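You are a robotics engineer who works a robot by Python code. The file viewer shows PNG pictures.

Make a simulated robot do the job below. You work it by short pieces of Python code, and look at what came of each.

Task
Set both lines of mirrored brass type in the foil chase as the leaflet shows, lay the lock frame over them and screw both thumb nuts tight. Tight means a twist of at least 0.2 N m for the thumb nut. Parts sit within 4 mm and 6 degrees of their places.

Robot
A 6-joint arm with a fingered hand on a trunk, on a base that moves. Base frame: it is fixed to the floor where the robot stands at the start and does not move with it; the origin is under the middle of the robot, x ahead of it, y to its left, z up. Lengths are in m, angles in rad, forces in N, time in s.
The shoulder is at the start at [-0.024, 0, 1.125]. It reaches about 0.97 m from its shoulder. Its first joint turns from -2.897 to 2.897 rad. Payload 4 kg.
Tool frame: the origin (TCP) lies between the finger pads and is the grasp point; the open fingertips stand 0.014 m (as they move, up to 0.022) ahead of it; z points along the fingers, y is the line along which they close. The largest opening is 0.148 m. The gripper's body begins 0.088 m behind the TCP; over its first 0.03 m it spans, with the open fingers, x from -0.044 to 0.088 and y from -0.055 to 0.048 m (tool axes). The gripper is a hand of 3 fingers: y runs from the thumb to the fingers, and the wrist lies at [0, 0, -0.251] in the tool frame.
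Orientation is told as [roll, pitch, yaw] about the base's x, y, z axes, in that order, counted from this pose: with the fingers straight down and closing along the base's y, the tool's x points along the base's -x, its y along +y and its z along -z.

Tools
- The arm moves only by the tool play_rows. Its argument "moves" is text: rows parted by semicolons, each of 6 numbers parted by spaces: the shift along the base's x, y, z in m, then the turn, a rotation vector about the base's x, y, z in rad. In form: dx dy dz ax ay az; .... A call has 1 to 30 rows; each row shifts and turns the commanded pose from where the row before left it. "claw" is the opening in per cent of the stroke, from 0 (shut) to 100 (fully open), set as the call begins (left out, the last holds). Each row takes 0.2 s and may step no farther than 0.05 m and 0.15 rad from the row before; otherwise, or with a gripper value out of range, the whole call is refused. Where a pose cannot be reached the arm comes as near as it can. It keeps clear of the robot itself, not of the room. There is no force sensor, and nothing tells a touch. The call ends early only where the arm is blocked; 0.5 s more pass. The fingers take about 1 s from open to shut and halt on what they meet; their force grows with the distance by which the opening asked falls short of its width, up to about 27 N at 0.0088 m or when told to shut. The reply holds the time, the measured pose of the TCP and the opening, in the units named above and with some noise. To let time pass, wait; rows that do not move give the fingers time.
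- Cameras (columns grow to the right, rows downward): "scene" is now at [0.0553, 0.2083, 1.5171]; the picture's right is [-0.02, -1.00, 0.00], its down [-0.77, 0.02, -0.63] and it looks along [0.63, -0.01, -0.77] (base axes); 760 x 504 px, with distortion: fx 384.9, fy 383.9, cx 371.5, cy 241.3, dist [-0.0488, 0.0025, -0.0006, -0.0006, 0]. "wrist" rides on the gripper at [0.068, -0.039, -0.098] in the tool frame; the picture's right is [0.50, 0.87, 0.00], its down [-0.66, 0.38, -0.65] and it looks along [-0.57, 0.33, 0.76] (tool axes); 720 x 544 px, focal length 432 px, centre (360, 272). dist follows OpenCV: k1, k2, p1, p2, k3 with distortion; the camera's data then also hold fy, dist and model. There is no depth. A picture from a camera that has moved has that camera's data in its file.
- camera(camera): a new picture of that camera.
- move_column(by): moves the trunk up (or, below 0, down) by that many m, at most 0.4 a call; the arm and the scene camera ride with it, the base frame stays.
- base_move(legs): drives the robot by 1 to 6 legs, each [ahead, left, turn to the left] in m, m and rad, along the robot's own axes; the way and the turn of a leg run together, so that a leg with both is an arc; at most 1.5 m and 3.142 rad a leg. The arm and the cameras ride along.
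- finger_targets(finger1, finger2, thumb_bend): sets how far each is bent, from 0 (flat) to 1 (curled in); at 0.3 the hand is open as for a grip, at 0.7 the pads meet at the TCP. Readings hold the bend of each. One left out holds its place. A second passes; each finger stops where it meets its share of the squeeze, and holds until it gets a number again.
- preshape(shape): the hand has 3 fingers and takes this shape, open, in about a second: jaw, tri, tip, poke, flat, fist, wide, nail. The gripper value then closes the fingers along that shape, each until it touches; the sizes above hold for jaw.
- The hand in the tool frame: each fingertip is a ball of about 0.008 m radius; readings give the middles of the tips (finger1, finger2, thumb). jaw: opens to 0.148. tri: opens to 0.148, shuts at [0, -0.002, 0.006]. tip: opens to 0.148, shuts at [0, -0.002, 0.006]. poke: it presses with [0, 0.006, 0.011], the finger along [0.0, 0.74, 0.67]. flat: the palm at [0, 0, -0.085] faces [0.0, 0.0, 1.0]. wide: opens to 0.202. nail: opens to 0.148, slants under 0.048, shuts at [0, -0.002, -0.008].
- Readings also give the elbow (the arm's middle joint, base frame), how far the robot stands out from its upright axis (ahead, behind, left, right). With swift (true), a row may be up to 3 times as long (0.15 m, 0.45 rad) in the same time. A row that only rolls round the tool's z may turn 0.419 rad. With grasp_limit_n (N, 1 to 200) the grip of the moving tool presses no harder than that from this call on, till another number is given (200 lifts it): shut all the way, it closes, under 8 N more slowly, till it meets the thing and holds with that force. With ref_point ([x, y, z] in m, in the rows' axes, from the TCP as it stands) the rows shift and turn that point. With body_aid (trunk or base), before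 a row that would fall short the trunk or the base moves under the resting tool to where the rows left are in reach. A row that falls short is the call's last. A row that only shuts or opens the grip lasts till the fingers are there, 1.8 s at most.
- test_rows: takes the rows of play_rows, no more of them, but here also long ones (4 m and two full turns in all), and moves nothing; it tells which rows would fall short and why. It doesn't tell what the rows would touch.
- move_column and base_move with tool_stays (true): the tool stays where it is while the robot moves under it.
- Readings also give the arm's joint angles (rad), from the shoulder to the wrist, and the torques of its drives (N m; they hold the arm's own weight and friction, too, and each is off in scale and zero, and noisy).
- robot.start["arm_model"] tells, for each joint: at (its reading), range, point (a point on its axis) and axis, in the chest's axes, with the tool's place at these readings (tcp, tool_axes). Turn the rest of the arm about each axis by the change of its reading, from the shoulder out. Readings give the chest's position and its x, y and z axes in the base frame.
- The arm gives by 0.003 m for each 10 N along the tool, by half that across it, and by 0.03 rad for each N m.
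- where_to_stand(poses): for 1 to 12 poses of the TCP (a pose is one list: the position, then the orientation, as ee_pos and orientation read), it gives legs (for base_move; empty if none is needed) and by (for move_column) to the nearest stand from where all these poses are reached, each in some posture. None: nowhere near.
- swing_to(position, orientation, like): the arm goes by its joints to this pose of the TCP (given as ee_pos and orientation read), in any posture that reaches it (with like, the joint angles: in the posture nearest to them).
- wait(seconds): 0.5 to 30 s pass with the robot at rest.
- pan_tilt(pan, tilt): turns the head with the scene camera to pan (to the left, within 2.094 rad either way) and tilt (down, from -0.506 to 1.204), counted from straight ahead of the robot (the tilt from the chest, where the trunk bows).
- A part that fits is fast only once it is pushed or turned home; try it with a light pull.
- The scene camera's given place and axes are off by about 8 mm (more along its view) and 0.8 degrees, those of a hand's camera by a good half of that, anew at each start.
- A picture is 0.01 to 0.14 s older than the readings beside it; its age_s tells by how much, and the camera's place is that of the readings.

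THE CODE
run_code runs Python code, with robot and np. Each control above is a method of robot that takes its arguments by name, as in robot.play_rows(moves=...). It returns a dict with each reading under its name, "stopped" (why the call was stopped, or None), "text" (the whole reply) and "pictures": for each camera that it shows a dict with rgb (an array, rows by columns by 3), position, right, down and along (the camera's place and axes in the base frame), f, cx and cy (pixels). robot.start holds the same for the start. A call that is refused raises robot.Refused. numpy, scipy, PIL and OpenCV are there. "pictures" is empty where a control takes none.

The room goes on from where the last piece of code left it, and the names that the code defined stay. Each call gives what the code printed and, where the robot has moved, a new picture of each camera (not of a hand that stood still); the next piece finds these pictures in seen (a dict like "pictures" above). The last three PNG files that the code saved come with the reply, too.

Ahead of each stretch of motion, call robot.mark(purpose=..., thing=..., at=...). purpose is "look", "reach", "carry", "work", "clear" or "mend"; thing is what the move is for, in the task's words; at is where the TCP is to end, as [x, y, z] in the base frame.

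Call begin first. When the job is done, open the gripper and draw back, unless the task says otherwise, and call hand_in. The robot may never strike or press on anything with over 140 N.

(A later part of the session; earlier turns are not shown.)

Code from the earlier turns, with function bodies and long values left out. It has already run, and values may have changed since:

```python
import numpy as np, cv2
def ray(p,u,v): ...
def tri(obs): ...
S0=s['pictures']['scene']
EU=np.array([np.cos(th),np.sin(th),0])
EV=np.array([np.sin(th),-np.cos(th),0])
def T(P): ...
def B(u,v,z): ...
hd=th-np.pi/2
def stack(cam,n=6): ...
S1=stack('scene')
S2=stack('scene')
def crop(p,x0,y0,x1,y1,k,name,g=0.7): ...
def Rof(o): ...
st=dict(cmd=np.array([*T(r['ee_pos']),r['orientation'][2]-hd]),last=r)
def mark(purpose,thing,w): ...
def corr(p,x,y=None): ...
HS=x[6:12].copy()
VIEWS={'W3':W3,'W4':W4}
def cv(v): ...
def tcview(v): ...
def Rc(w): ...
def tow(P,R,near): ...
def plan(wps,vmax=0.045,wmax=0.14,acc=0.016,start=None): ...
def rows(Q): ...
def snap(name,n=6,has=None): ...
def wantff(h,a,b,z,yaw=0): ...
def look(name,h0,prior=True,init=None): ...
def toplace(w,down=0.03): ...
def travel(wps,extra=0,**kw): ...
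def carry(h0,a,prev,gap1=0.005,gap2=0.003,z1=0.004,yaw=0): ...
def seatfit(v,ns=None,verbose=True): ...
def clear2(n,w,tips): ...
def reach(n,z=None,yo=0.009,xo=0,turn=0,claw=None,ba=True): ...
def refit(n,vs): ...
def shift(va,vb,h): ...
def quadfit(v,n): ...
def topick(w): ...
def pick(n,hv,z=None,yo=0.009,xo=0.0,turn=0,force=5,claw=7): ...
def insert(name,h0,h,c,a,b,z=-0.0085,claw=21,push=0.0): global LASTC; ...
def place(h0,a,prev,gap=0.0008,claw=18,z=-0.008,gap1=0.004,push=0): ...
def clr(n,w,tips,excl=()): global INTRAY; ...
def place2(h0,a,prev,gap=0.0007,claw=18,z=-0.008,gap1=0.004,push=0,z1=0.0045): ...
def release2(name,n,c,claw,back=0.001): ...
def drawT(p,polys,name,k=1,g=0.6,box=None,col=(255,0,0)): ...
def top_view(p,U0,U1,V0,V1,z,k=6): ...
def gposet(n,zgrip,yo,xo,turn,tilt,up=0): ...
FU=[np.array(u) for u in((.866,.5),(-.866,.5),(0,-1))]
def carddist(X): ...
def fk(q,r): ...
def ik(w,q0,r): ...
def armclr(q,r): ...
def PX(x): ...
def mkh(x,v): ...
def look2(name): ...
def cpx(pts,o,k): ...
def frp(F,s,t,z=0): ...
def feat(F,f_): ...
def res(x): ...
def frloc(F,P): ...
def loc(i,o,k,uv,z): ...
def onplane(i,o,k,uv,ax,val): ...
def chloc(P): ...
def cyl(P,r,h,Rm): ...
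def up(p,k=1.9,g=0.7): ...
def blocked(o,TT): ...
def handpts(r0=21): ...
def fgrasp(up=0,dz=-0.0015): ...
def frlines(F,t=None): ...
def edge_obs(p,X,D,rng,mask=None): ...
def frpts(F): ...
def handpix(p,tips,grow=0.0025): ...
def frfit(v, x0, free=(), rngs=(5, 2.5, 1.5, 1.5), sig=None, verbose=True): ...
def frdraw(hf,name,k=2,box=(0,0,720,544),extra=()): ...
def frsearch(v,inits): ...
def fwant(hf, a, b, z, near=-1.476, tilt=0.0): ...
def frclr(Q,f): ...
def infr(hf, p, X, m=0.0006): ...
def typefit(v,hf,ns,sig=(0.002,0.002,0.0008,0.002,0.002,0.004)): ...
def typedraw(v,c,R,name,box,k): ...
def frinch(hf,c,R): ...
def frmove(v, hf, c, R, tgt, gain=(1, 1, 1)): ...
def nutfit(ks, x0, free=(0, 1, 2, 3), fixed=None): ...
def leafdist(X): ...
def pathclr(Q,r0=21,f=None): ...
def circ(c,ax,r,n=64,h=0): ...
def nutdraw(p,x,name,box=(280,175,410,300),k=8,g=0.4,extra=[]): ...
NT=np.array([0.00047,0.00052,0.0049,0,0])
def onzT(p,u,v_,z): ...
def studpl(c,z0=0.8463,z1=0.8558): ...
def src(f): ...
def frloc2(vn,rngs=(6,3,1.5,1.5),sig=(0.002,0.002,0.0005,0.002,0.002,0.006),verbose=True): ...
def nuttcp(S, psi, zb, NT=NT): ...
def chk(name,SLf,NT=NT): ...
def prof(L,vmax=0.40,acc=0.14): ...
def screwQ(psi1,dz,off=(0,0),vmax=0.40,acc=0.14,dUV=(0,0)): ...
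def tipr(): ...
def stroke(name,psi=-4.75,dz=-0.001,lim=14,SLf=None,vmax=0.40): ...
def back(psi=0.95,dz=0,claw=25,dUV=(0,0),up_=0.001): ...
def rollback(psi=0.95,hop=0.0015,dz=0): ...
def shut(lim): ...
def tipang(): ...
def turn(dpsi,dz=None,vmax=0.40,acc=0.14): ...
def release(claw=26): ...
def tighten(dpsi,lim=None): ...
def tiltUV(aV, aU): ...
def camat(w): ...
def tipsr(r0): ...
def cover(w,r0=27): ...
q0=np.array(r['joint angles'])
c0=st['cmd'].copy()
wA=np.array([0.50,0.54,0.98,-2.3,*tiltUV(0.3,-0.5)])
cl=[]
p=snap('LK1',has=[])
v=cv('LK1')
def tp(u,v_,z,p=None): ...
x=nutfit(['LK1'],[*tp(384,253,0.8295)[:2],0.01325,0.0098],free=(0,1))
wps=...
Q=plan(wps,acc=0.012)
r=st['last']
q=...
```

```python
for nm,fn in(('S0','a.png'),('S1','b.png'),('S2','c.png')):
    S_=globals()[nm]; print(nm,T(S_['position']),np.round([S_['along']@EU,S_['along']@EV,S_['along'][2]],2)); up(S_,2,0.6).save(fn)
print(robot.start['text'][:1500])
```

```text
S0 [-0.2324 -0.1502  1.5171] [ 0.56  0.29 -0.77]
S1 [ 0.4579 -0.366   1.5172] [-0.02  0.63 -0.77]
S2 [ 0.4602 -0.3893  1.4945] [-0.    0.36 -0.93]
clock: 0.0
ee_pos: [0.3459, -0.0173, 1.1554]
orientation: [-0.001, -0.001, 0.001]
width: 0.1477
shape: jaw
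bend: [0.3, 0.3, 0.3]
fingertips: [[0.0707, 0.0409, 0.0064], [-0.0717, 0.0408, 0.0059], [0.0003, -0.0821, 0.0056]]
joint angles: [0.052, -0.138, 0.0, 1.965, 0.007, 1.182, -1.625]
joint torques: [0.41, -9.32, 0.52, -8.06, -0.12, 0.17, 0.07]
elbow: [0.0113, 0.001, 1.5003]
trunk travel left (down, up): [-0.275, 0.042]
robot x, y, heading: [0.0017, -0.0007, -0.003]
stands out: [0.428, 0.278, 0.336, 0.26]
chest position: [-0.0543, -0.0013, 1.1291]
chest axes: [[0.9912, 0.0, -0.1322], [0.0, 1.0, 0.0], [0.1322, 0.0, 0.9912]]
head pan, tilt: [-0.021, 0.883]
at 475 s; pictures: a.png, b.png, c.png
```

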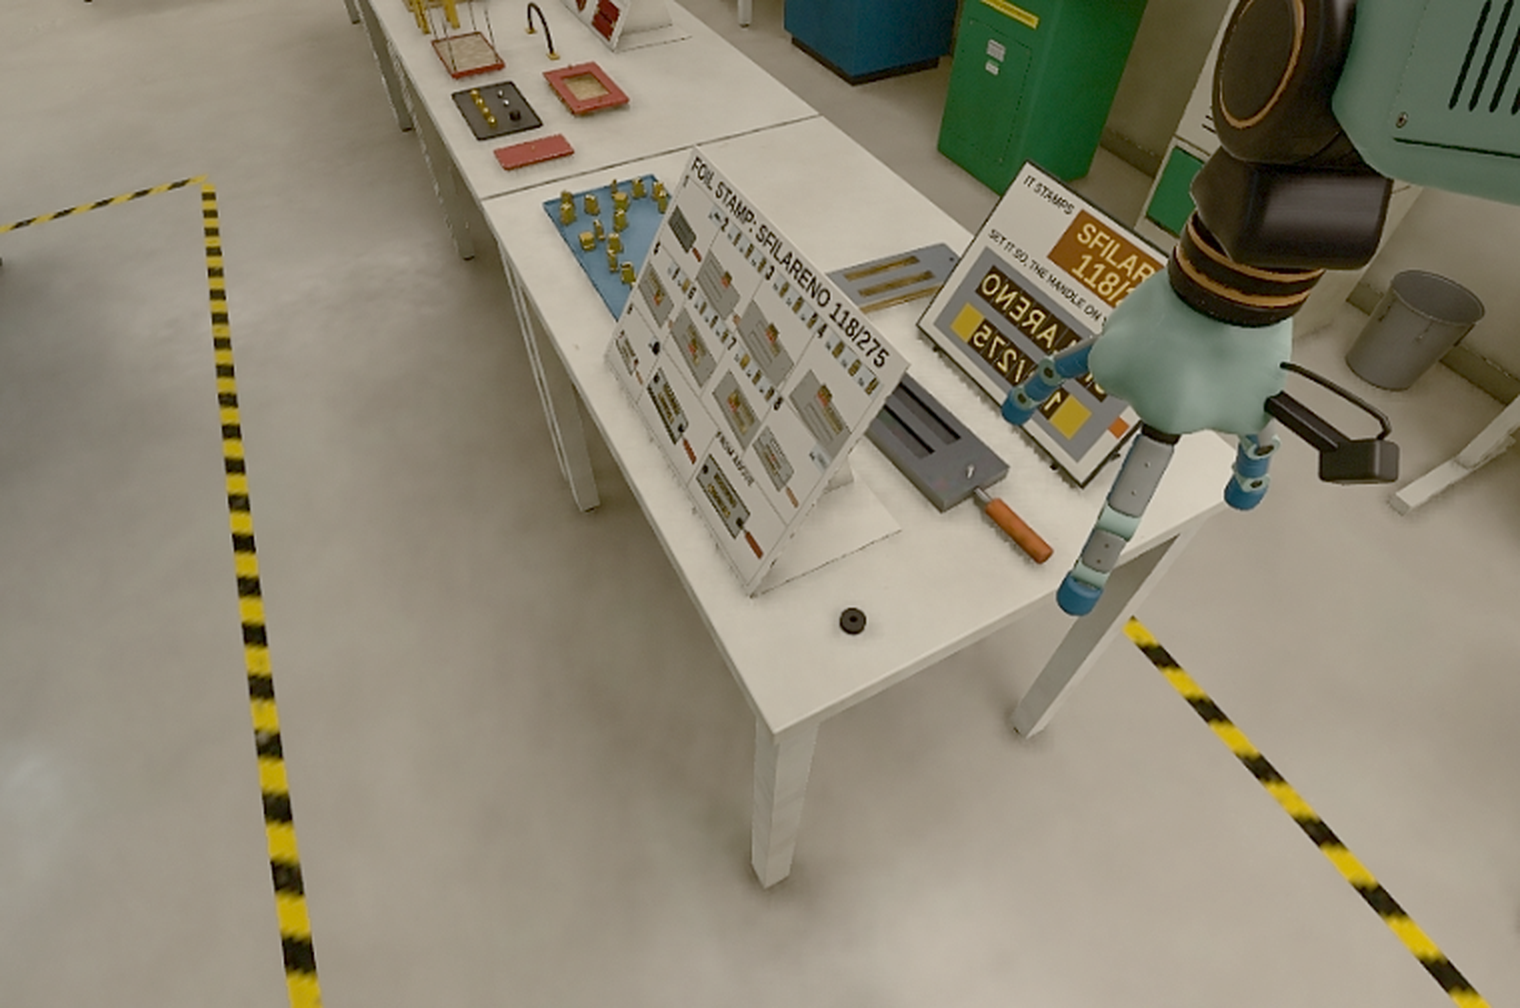

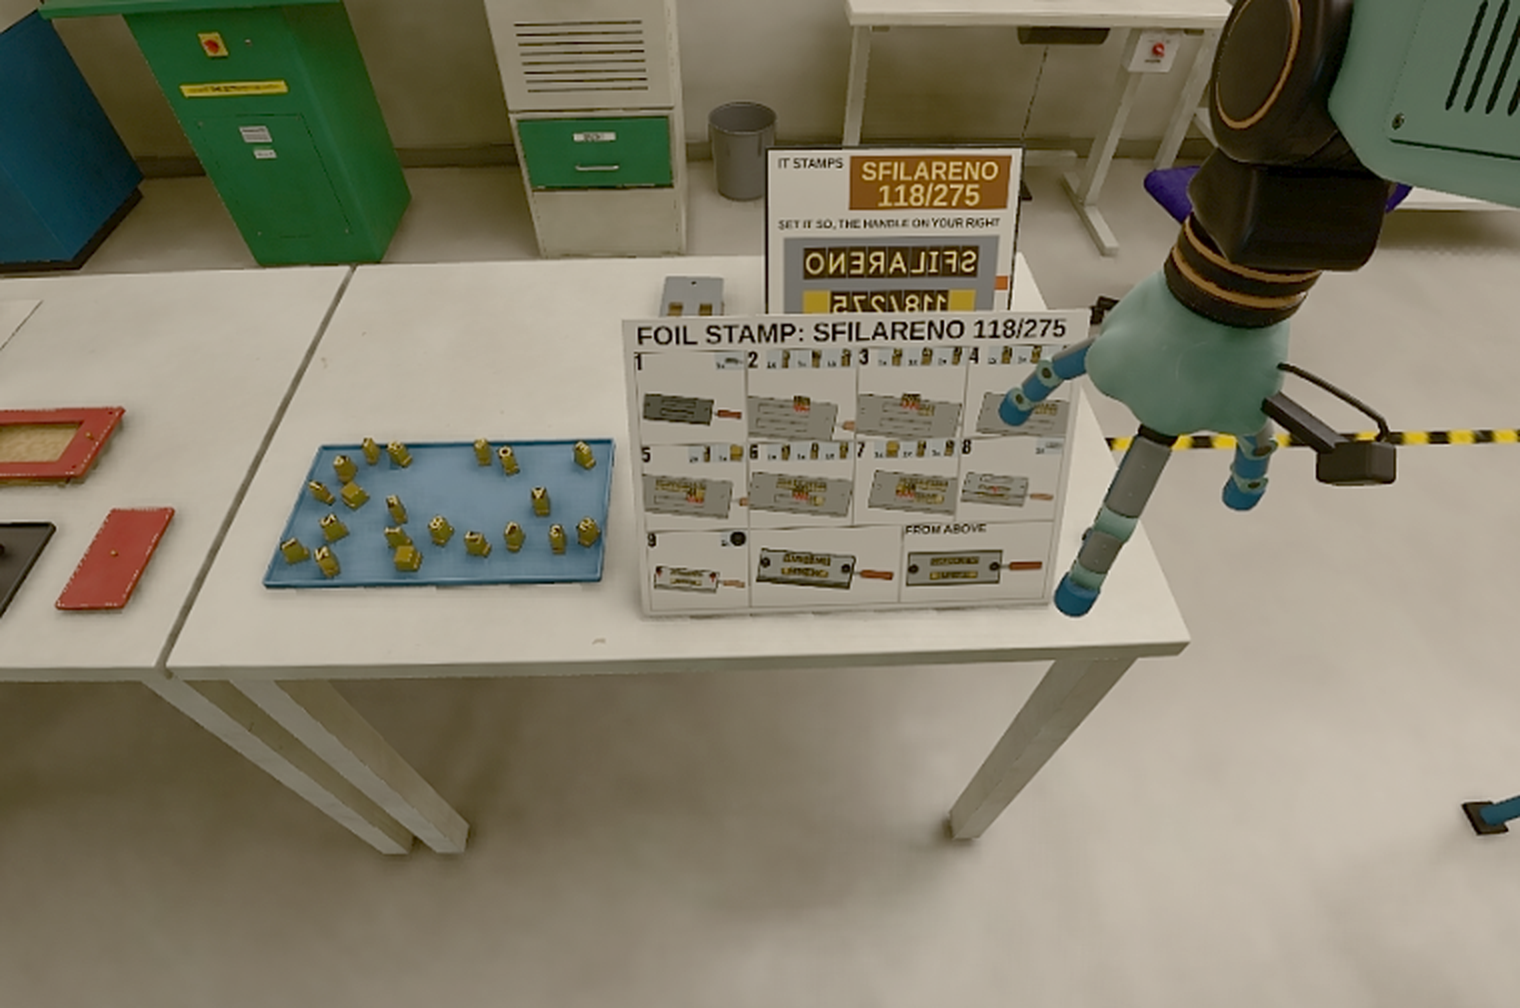

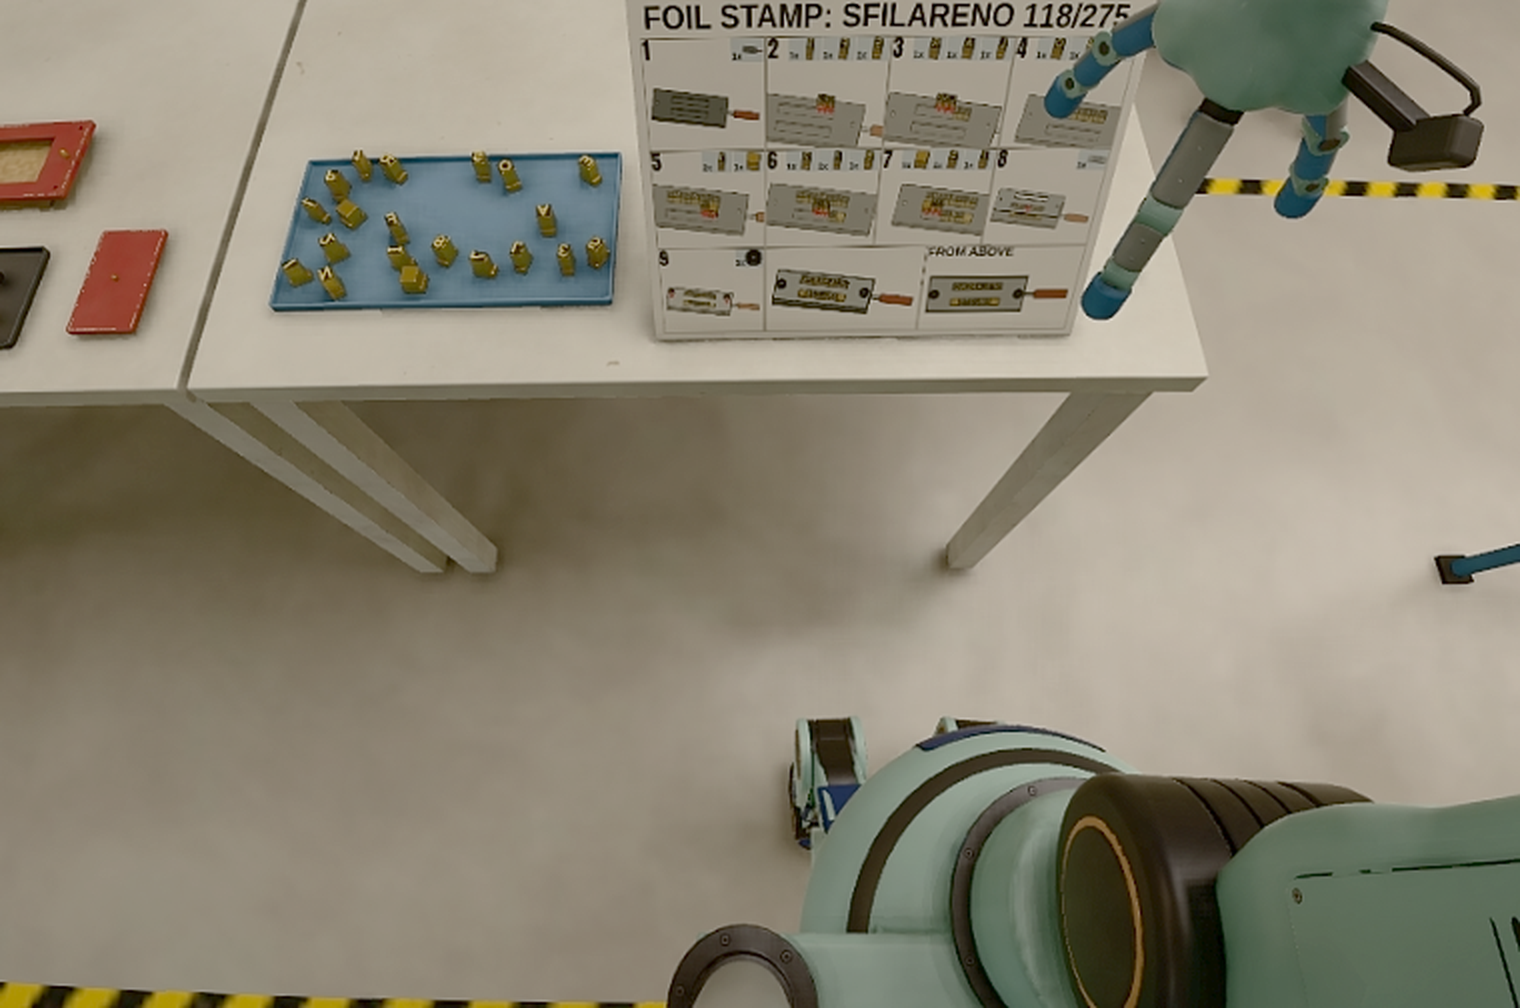

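```python
Sa=corr(S0,HS); Sb=corr(S1,HS); Sc2=corr(S2,HS)
tc0=np.array([0.3459,-0.0173,1.1554])
def ring(z,r_,c=(0,0)):
    X,_=circ(tc0+[c[0],c[1],z],[0,0,1],r_); return np.vstack([X,X[:1]])
def ringy(y,r_,z=0.251,x=0):
    A=np.linspace(0,2*np.pi,49); return tc0+np.stack([x+r_*np.cos(A),y+0*A,z+r_*np.sin(A)],1)
pl=[ring(0.14,0.032),ring(0.17,0.032),ring(0.20,0.032),[tc0,tc0+[0,0,0.30]],[tc0+[0,-0.08,0.251],tc0+[0,0.08,0.251]],ringy(0.04,0.035)]
drawT(Sa,pl,'a.png',k=4,g=0.5,box=(500,0,760,260))
def foot(u,v_,th,a=0.35,b=0.28,l=0.27,r_=0.27):
    f=np.array([np.sin(th),np.cos(th)]); lf=np.array([np.cos(th),-np.sin(th)]); c=np.array([u,v_])
    return [B(*(c+f*x+lf*y),0) for x,y in((a,l),(a,-r_),(-b,-r_),(-b,l),(a,l))]
pl=[foot(-0.33,0.62,np.pi/2),foot(-0.38,0.0,1.1),foot(0.1,-0.42,0.3)]
drawT(Sb,pl,'b.png',k=2,g=0.6); drawT(Sa,pl,'c.png',k=2,g=0.6)
print('blue foot',T(onzT(Sb,743,409,0)),T(onzT(Sc2,727,285,0)),'legs',T(onzT(Sa,386,438,0)),T(onzT(Sa,514,363,0)))
```

```text
blue foot [-1.0009  0.0108 -0.    ] [-1.0041  0.0115  0.    ] legs [0.0358 0.0411 0.    ] [0.0514 0.6385 0.    ]
at 475 s; pictures: a.png, b.png, c.png
```

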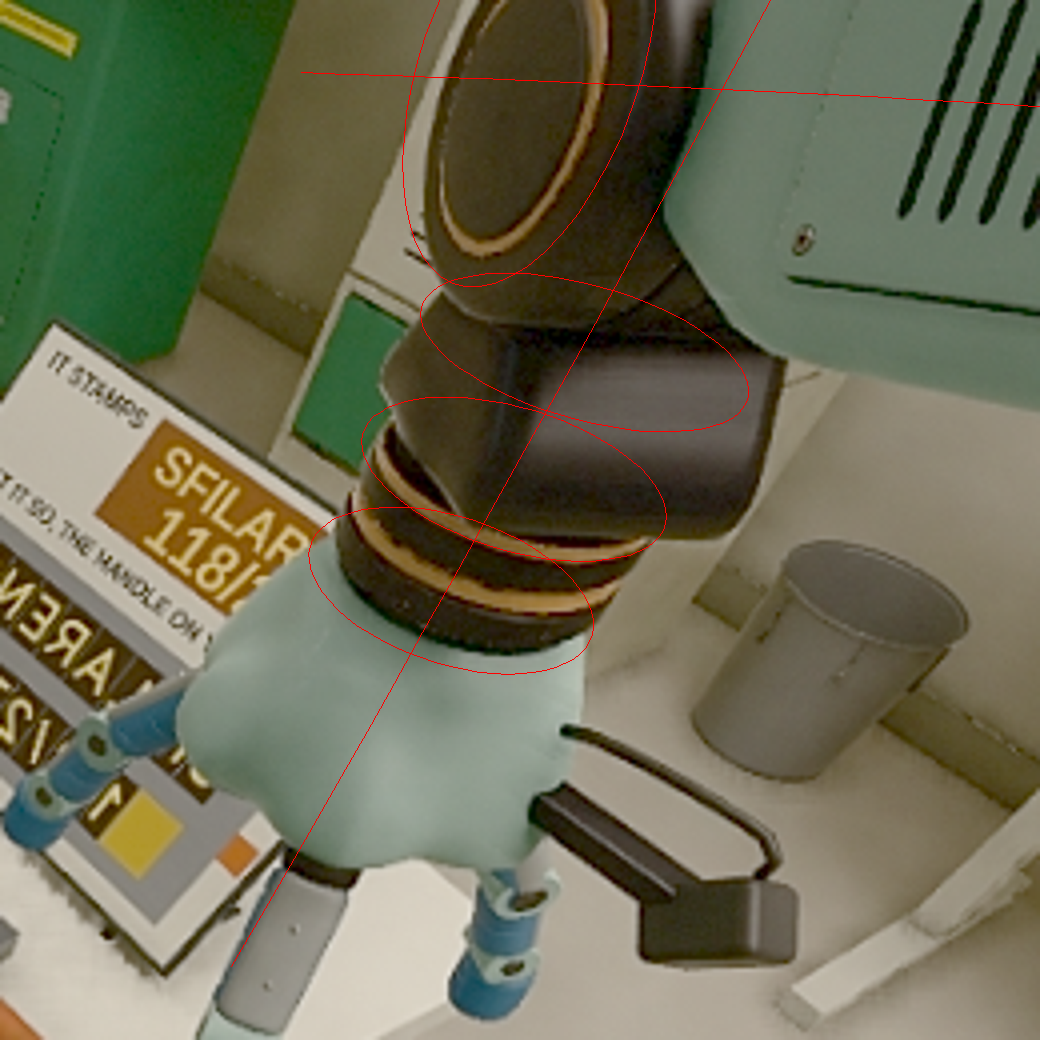

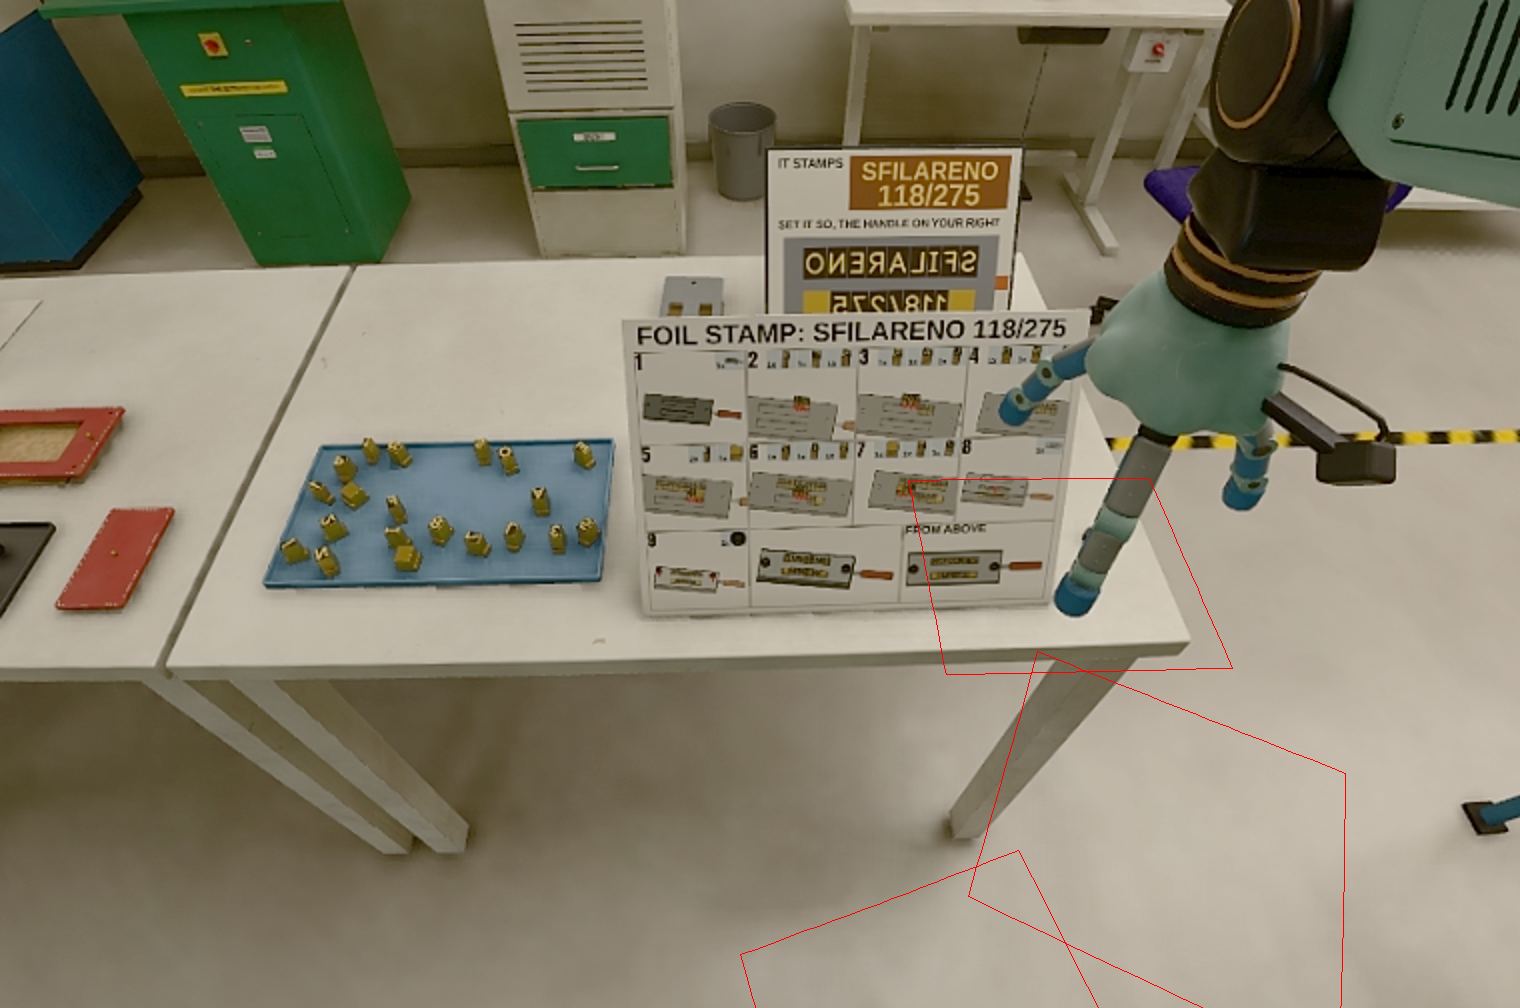

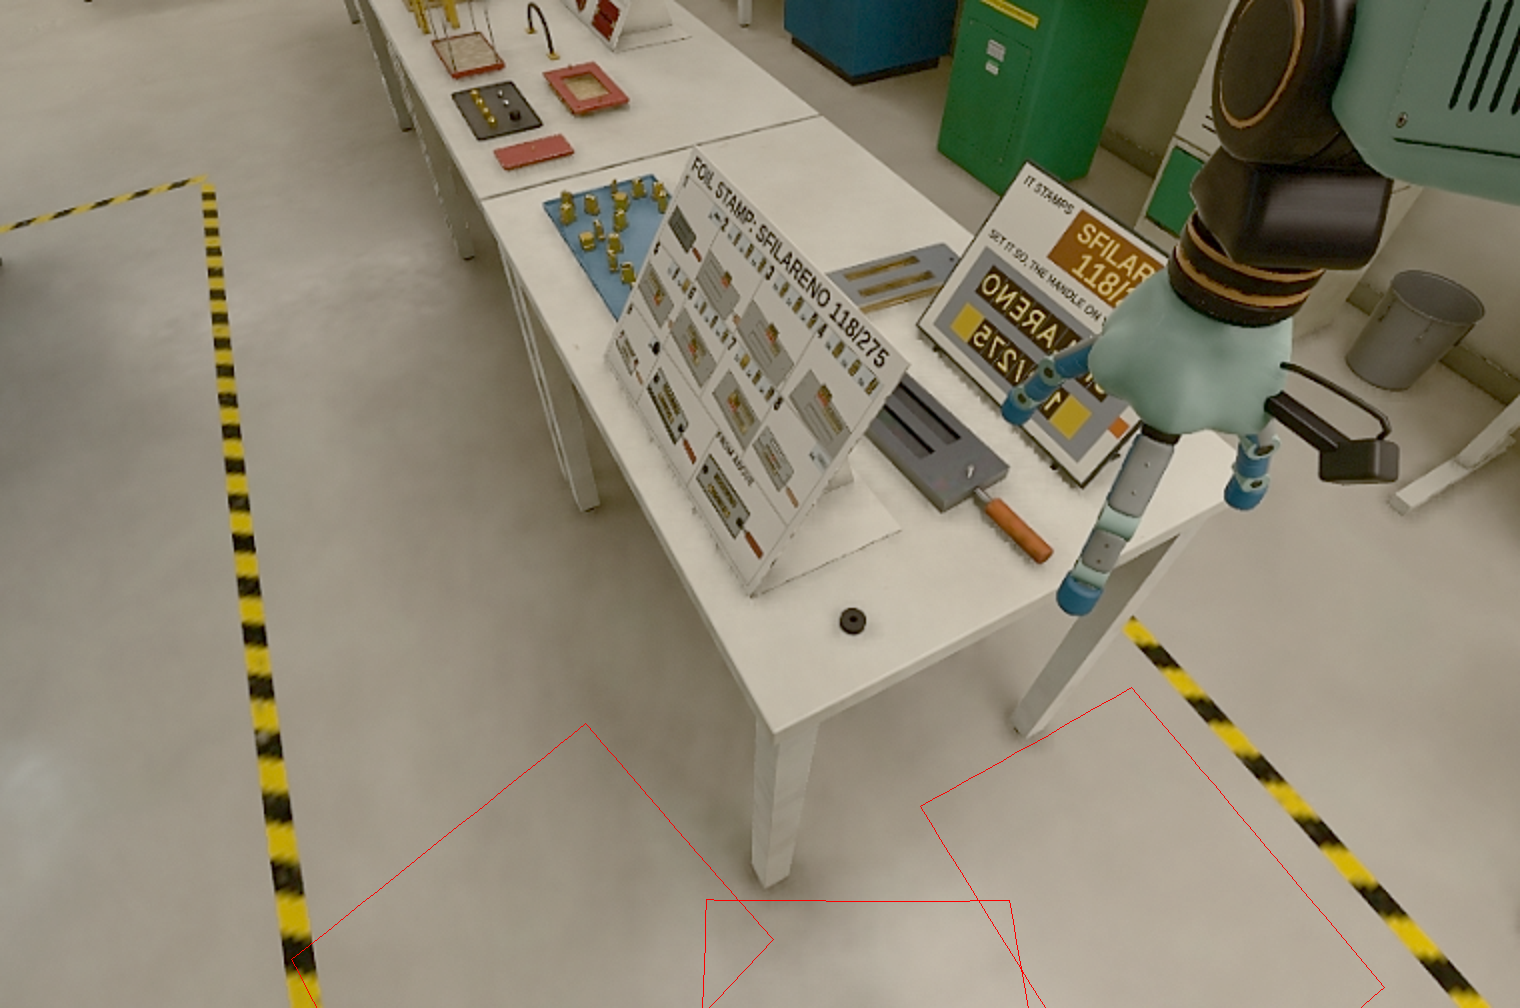

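```python
o,d=ray(cv('LK1'),232,345); oT=T(o); dT=np.array([d@EU,d@EV,d[2]]); print('blue leg ray',[np.round(oT+dT*(u-oT[0])/dT[0],2) for u in(-0.7,-1.0,-1.3)])
o,d=ray(cv('LK1'),255,335); dT=np.array([d@EU,d@EV,d[2]]); print('blue leg ray',[np.round(oT+dT*(u-oT[0])/dT[0],2) for u in(-0.7,-1.0,-1.3)])
mark('reach','second thumb nut',(0.124,0.605,0.835))
travel(wps)
p=snap('LK2',has=[]); up(p,2,0.55).save('a.png'); print(st['last']['text'])
```

```text
blue leg ray [array([-0.7 ,  0.15,  0.58]), array([-1.  ,  0.06,  0.48]), array([-1.3 , -0.03,  0.37])]
blue leg ray [array([-0.7 ,  0.23,  0.58]), array([-1.  ,  0.16,  0.47]), array([-1.3 ,  0.08,  0.37])]
rows 17 wmax 0.14
t 479.1 at [ 0.5307  0.1609  1.1799 -0.5922] err mm [ 0.7  0.9 -0.1] mrad [ 8. -3. -2.] w 0.0376 q7 -0.962 tips [[22.9, 14.0, 6.5], [-22.6, 14.2, 6.7], [0.4, -26.6, 5.4]]
clock: 479.1
ee_pos: [0.8776, 0.2626, 1.1799]
orientation: [0.002, -0.003, -1.71]
width: 0.0376
shape: jaw
bend: [0.6, 0.6, 0.6]
fingertips: [[0.0229, 0.014, 0.0065], [-0.0226, 0.0142, 0.0067], [0.0004, -0.0266, 0.0054]]
joint angles: [-0.021, -0.194, 0.0, 1.944, -0.005, 1.253, -0.962]
joint torques: [0.23, -7.65, 0.55, -8.61, -0.16, 0.16, 0.14]
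elbow: [0.7235, 0.569, 1.4998]
joints allow a turn about the tool's z of: [3.84, -1.92]
trunk travel left (down, up): [-0.275, 0.042]
robot x, y, heading: [0.7286, 0.5598, -1.125]
stands out: [0.399, 0.278, 0.335, 0.26]
chest position: [0.7054, 0.6086, 1.1304]
chest axes: [[0.4288, -0.8937, -0.1321], [0.9016, 0.4326, 0.0], [0.0571, -0.1191, 0.9912]]
head pan, tilt: [0.0, 1.199]
at 479 s; pictures: scene, wrist, a.png
```

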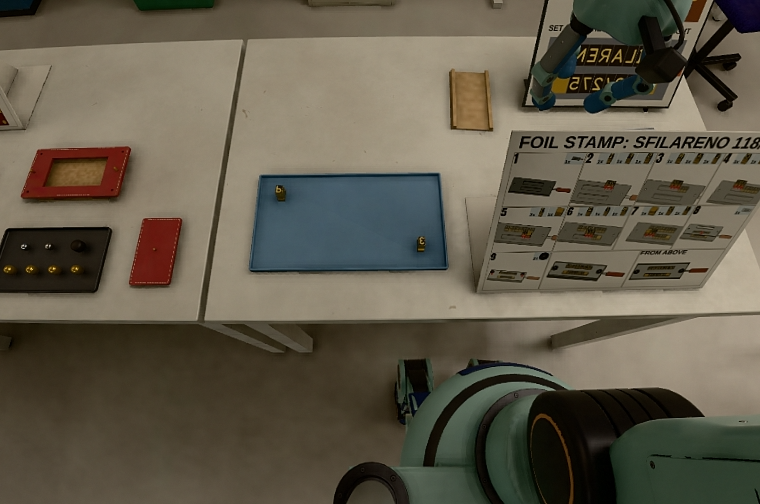

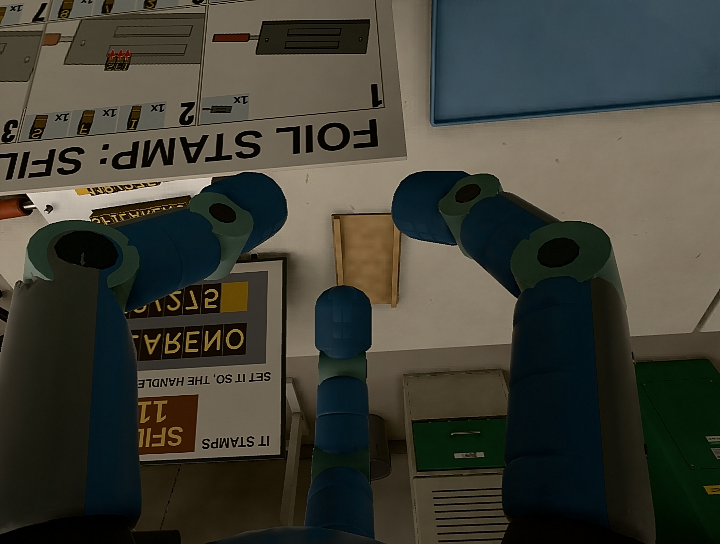

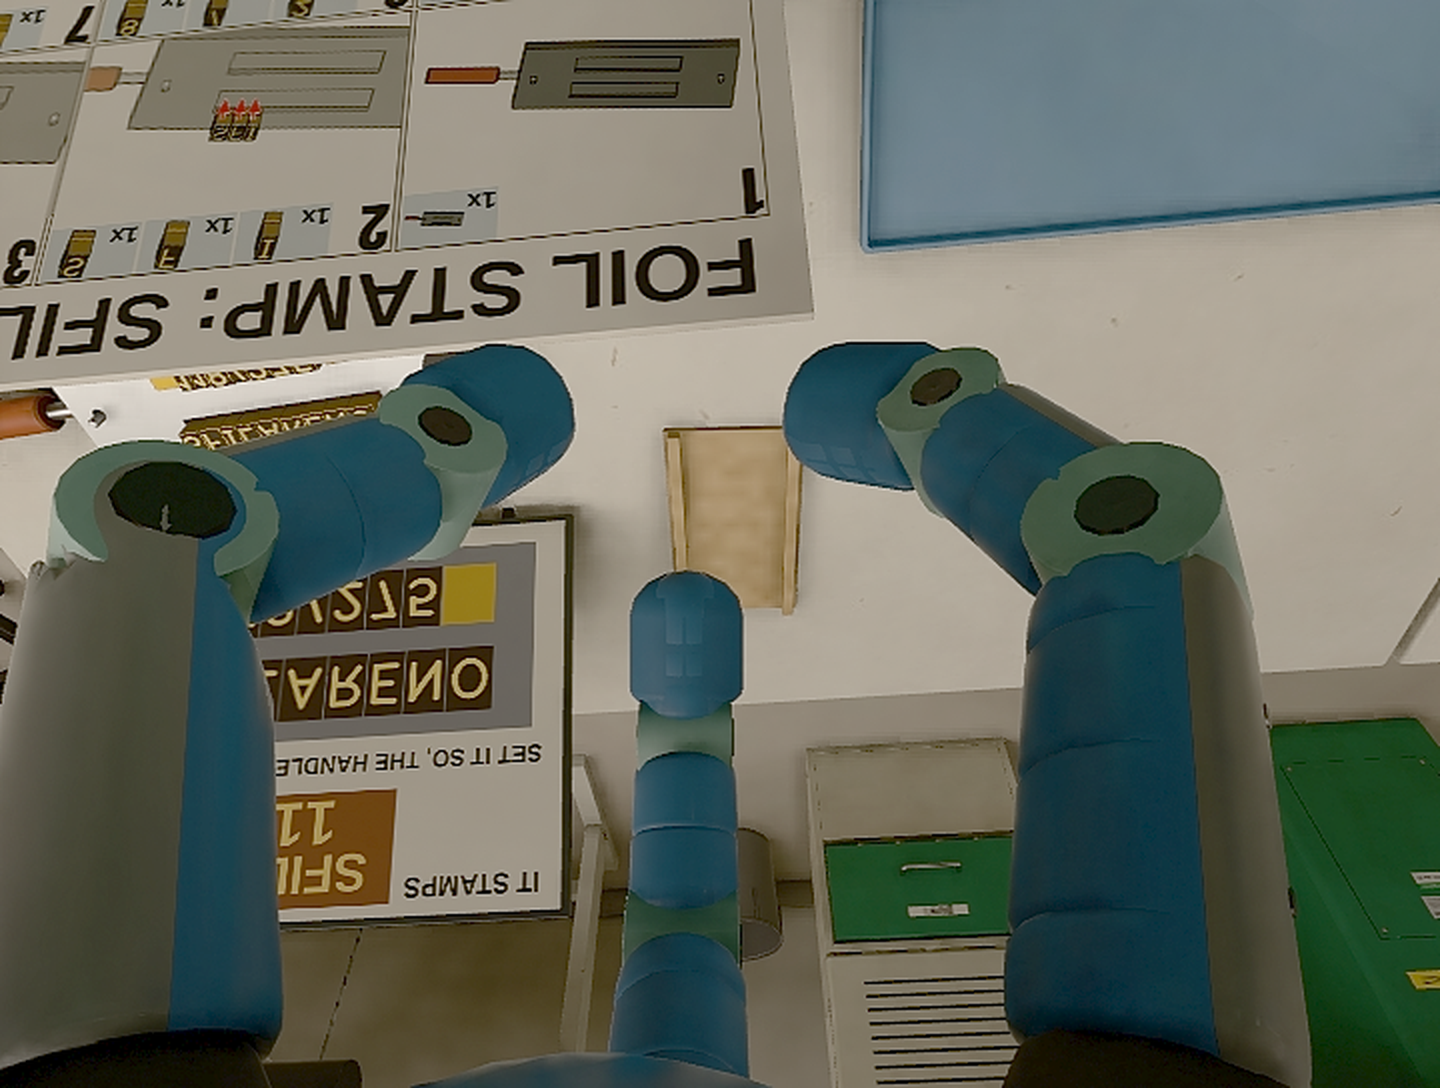

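```python
mark('reach','second thumb nut',(0.124,0.605,0.835))
r=robot.base_move(legs=[[-0.22,-0.18,0],[0,-0.30,0],[0,-0.613,1.578],[0.02,-0.56,0]]); st['last']=r
print(r['stopped']); print(r['text'])
x_,y_,h_=r['robot x, y, heading']; print('robot T',T(np.array([x_,y_,0])),h_-hd)
st['cmd']=tow(r['ee_pos'],Rof(r['orientation']),0.97); print(st['cmd'])
```

```text
None
clock: 494.8
ee_pos: [0.5934, -0.2979, 1.1805]
orientation: [-0.002, -0.005, -0.107]
width: 0.0376
shape: jaw
bend: [0.6, 0.6, 0.6]
fingertips: [[0.0229, 0.014, 0.0065], [-0.0226, 0.0142, 0.0067], [0.0004, -0.0266, 0.0054]]
joint angles: [-0.021, -0.192, 0.0, 1.943, -0.005, 1.255, -0.96]
joint torques: [0.51, -8.16, 0.4, -8.45, -0.12, 0.11, 0.16]
elbow: [0.2917, -0.4602, 1.4996]
trunk travel left (down, up): [-0.275, 0.042]
robot x, y, heading: [0.2974, -0.4567, 0.484]
stands out: [0.4, 0.278, 0.334, 0.26]
chest position: [0.2524, -0.4814, 1.13]
chest axes: [[0.8793, 0.4576, -0.1324], [-0.4616, 0.8871, 0.0001], [0.1175, 0.061, 0.9912]]
head pan, tilt: [0.0, 1.199]
cut short: leg 3
robot T [-0.3058  0.5537  0.    ] 1.6017963267948965
[ 0.0299  0.5405  1.1805  1.0108 -0.0025 -0.0048]
at 495 s; pictures: scene, wrist
```

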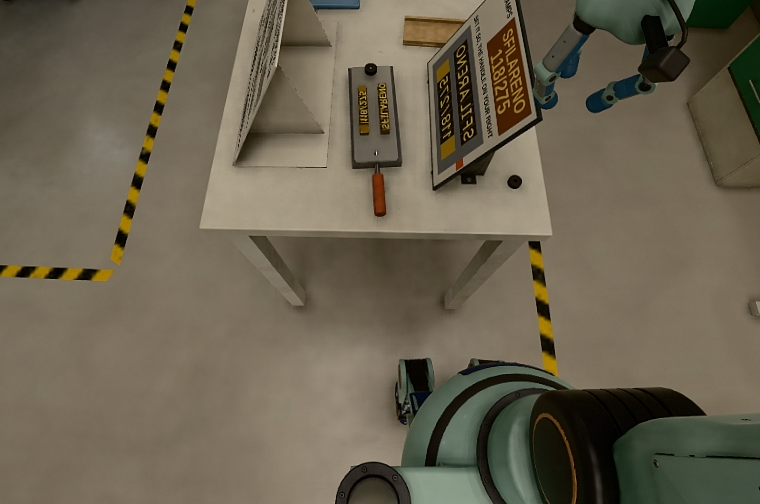

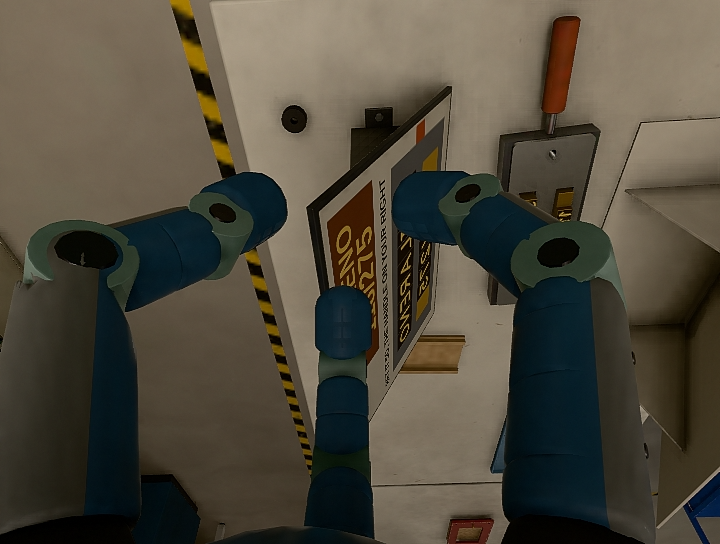

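```python
S6=corr(stack('scene',6),HS); p=snap('NB0',has=[]); v=cv('NB0')
crop(S6,420,90,570,210,8,'a.png',0.55); crop(v,270,75,470,235,6,'b.png',0.55)
x=nutfit(['NB0'],[*tp(294,119,0.8295,v)[:2],0.01325,0.0098],free=(0,1)); print('scene nut',tp(514.5,181,0.8295,S6))
print('stud R',tp(552,155,0.8558,v),tp(376,152,0.8558,S6),'nut1',tp(370.5,67.5,0.856,S6))
print('table corners',tp(551,234,0.8197,S6),tp(201,228,0.8197,S6),tp(210,3,0.8197,v))
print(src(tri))
```

```text
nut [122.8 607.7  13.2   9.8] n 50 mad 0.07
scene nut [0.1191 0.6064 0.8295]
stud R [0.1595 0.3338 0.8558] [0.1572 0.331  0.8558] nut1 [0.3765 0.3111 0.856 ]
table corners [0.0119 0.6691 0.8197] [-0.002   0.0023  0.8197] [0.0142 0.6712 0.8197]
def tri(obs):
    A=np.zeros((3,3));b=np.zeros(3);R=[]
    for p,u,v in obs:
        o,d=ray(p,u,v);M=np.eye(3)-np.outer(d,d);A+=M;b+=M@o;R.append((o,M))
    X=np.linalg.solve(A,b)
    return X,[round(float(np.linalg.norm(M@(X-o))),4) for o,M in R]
at 495 s; pictures: a.png, b.png
```

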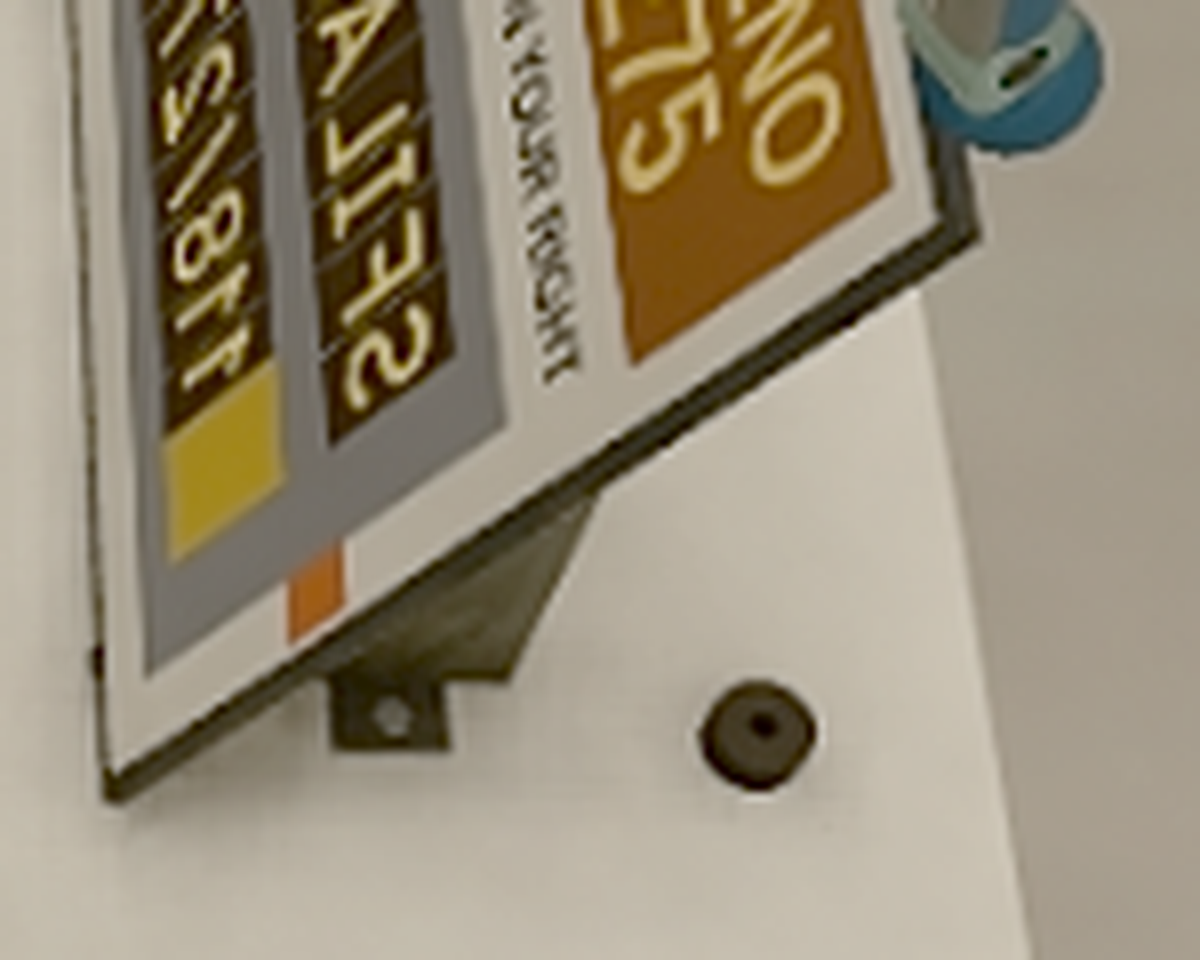

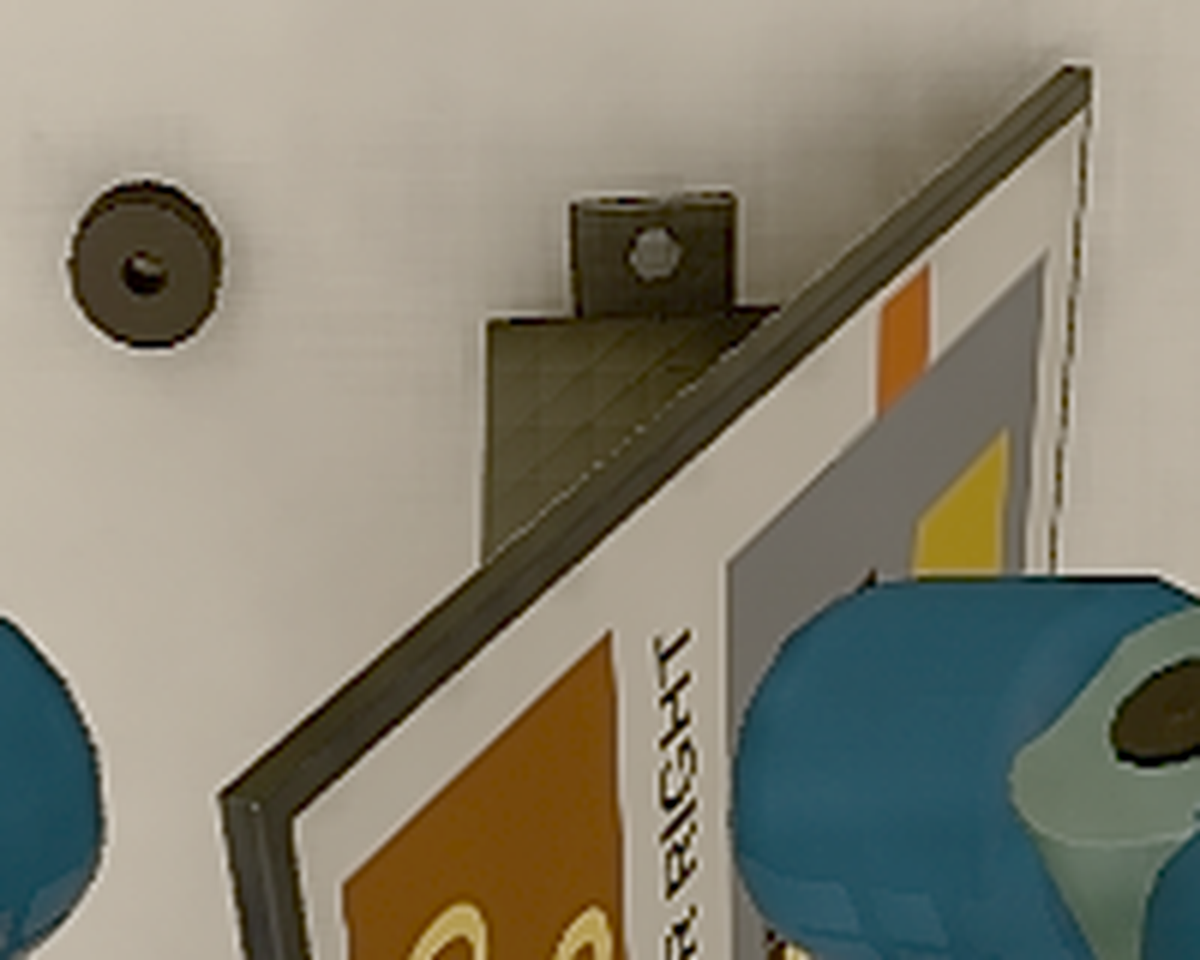

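```python
X,e=tri([(S6,542.25,119.25),(v,306.0,207.2)]); print('top back corner',T(X),e)
X,e=tri([(S6,420+936/8-.5,90+218/8-.5),(v,270+294/6-.5,75+818/6-.5)]); print('top front paper corner',T(X),e)
X,e=tri([(S6,420+112/8-.5,90+803/8-.5),(v,270+1088/6-.5,75+68/6-.5)]); print('bottom corner',T(X),e)
X,e=tri([(S6,420+762/8-.5,90+725/8-.5),(v,270+145/6-.5,75+272/6-.5)]); print('nut top',T(X),e)
print('top edge further',tp(316,290,1.04,v),'base corner',tp(270+487/6,75+322/6,0.8197,v))
print('table far edge',[tp(u_,v_,0.8197,v) for u_,v_ in((222,60),(240,150))])
crop(S6,340,55,410,225,8,'a.png',0.55)
```

```text
top back corner [0.0965 0.5723 1.042 ] [0.0011, 0.0011]
top front paper corner [0.0995 0.5641 1.0429] [0.0007, 0.0007]
bottom corner [0.0912 0.4446 0.8327] [0.0008, 0.0008]
nut top [0.1225 0.6078 0.8275] [0.0002, 0.0002]
top edge further [0.1739 0.5732 1.04  ] base corner [0.1379 0.5469 0.8197]
table far edge [array([0.063 , 0.6721, 0.8197]), array([0.1582, 0.6748, 0.8197])]
at 495 s; pictures: a.png
```

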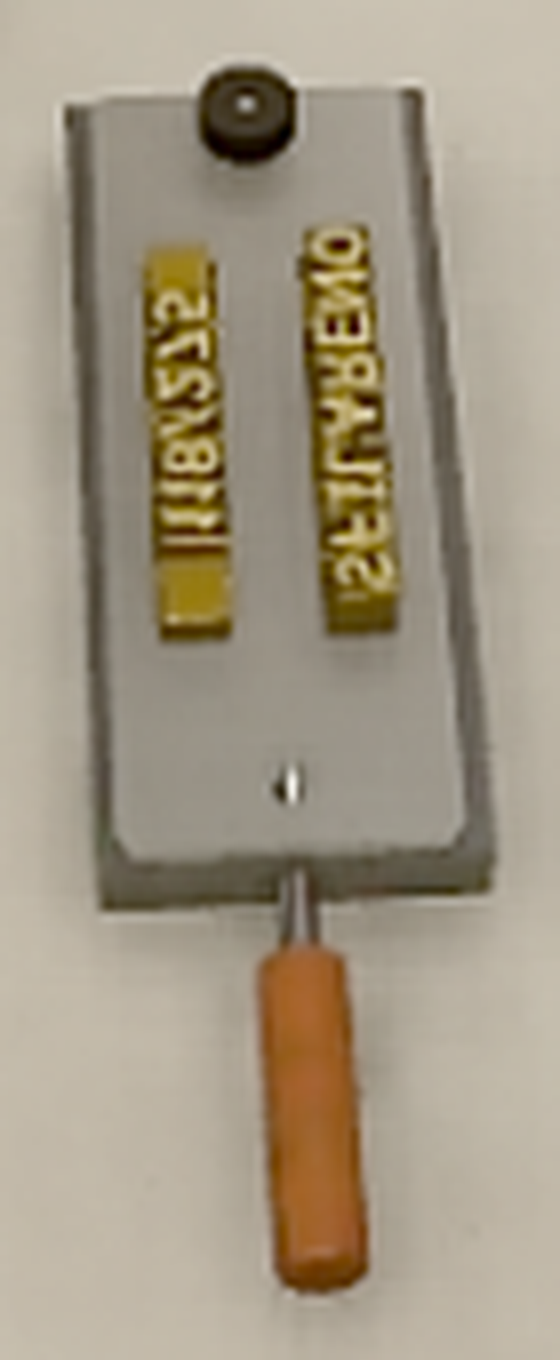

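```python
def carddist(X):
    q=np.array([T(x) for x in X]); a=np.array([0.447,0.825]); b=np.array([0.569,1.042]); t=np.clip((q[:,1:]-a)@(b-a)/((b-a)@(b-a)),0,1)
    dv=np.linalg.norm(q[:,1:]-a-t[:,None]*(b-a),axis=1); du=np.maximum(0,np.maximum(q[:,0]-0.416,0.091-q[:,0])); d=np.hypot(np.maximum(dv-0.004,0),du)
    # wedge behind the card
    du=np.maximum(0,np.maximum(q[:,0]-0.385,0.136-q[:,0])); dv=np.maximum(0,q[:,1]-0.548); dz=np.maximum(0,q[:,2]-1.005); behind=q[:,1]>0.447+0.562*(q[:,2]-0.825)
    return np.where(behind,np.minimum(d,np.sqrt(du**2+dv**2+dz**2)),d)
def handpts(r0=21):
    pts=[]; rj=32.8+(r0-21)*0.725; rk=51+(r0-21)*0.21
    for u in FU:
        for r,z,rad in((r0+2,6,10.3),((r0+2+rj)/2,-6,10.5),(rj,-18,11),((rj+rk)/2,-31,11.5),(rk,-44,13),((rk+40)/2,-62,13),(42,-77,13)): pts.append((*(u*r),z,rad))
    for z in(-100,-120,-140): pts.append((0,0,z,50))
    for z in(-170,-200,-230,-260): pts.append((0,0,z,42))
    pts+= [(82,-42,-115,28),(60,-30,-135,22)]
    return np.array(pts)/1000
N2=np.array([0.1226,0.6078]); TL=0.10; tl=tiltUV(-TL,0); psg=1.63
def onaxis(h,N=None):
    N=N2 if N is None else N
    w=np.array([0,0,0,psg,*tl]); z=Rc(w)[:,2]; P=B(N[0],N[1],0.8197+0.0088)-z*(0.0055+h); w[:3]=T(P); return w
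wg=onaxis(0); wh=onaxis(0.027); print(wg,wh)
wps=[np.r_[0.012,0.61,1.11,1.2,*tiltUV(-0.04,0)],np.r_[0.015,0.645,1.0,1.42,*tiltUV(-0.09,0)],np.r_[0.06,0.635,0.905,1.58,*tl],wh]
Q=plan(wps,acc=0.012); print(len(Q)); print(pathclr(Q,28,f=carddist)); print(pathclr([wg],28,f=carddist))
r=st['last']; q=np.array(r['joint angles'])
for w in list(Q[::2])+[wh,wg]: q,e=ik(np.array(w),q,r); print(np.round(w[:4],3),np.round(q,2),armclr(q,r))
print(robot.test_rows(moves='; '.join(rows(Q)))['text'])
X=np.array(tipsr(0.027))@Rc(wg).T+B(*wg[:3]); print('open tips',[np.round(T(x)*1000,1) for x in X])
X=(np.array(tipsr(0.0185))-[0,0,0.001])@Rc(wg).T+B(*wg[:3]); print('shut tips',[np.round(T(x)*1000,1) for x in X])
```

```text
[0.1226 0.6083 0.834  1.63   0.0899 0.0438] [0.1226 0.611  0.8608 1.63   0.0899 0.0438]
14
[(124.7, 7), (120.6, 7), (110.2, 7), (94.9, 7), (76.2, 7), (62.7, 7), (58.8, 10), (49.4, 11), (50.7, 12), (36.3, 22), (22.8, 23), (18.0, 23), (16.2, 24), (14.2, 24)]
[(14.0, 25)]
[0.03  0.54  1.18  1.011] [-0.02 -0.19  0.    1.94 -0.01  1.25 -0.96] (459.8, 322.5)
[0.024 0.56  1.166 1.055] [ 0.05 -0.2   0.    1.99  0.01  1.21 -1.08] (469.9, 308.5)
[0.012 0.607 1.115 1.188] [ 0.23 -0.16  0.    2.12  0.08  1.07 -1.42] (491.5, 265.5)
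[0.013 0.64  1.036 1.353] [ 0.35 -0.02  0.    2.22  0.16  0.85 -1.78] (500.2, 205.1)
[0.029 0.642 0.953 1.504] [ 0.34  0.19  0.    2.25  0.23  0.62 -2.01] (486.8, 139.2)
[0.078 0.629 0.887 1.603] [ 0.27  0.41  0.    2.13  0.27  0.51 -2.08] (463.5, 79.0)
[0.117 0.613 0.863 1.628] [ 0.21  0.52  0.    2.01  0.26  0.52 -2.04] (446.0, 58.5)
[0.123 0.611 0.861 1.63 ] [ 0.21  0.53  0.    1.99  0.25  0.52 -2.03] (443.6, 56.1)
[0.123 0.608 0.834 1.63 ] [ 0.2   0.59  0.    1.98  0.28  0.47 -2.05] (443.7, 56.1)
every row is in reach
fingertips at the last pose, as now bent (base frame): [[0.679, -0.319, 0.856], [0.719, -0.296, 0.856], [0.719, -0.343, 0.852]]
open tips [array([ 98.5, 595.7, 829.2]), array([145.1, 593. , 829.5]), array([124.2, 634.6, 825.3])]
shut tips [array([106.1, 599.6, 829.8]), array([138. , 597.7, 830. ]), array([123.7, 626.2, 827.2])]
at 495 s; pictures: scene, wrist
```

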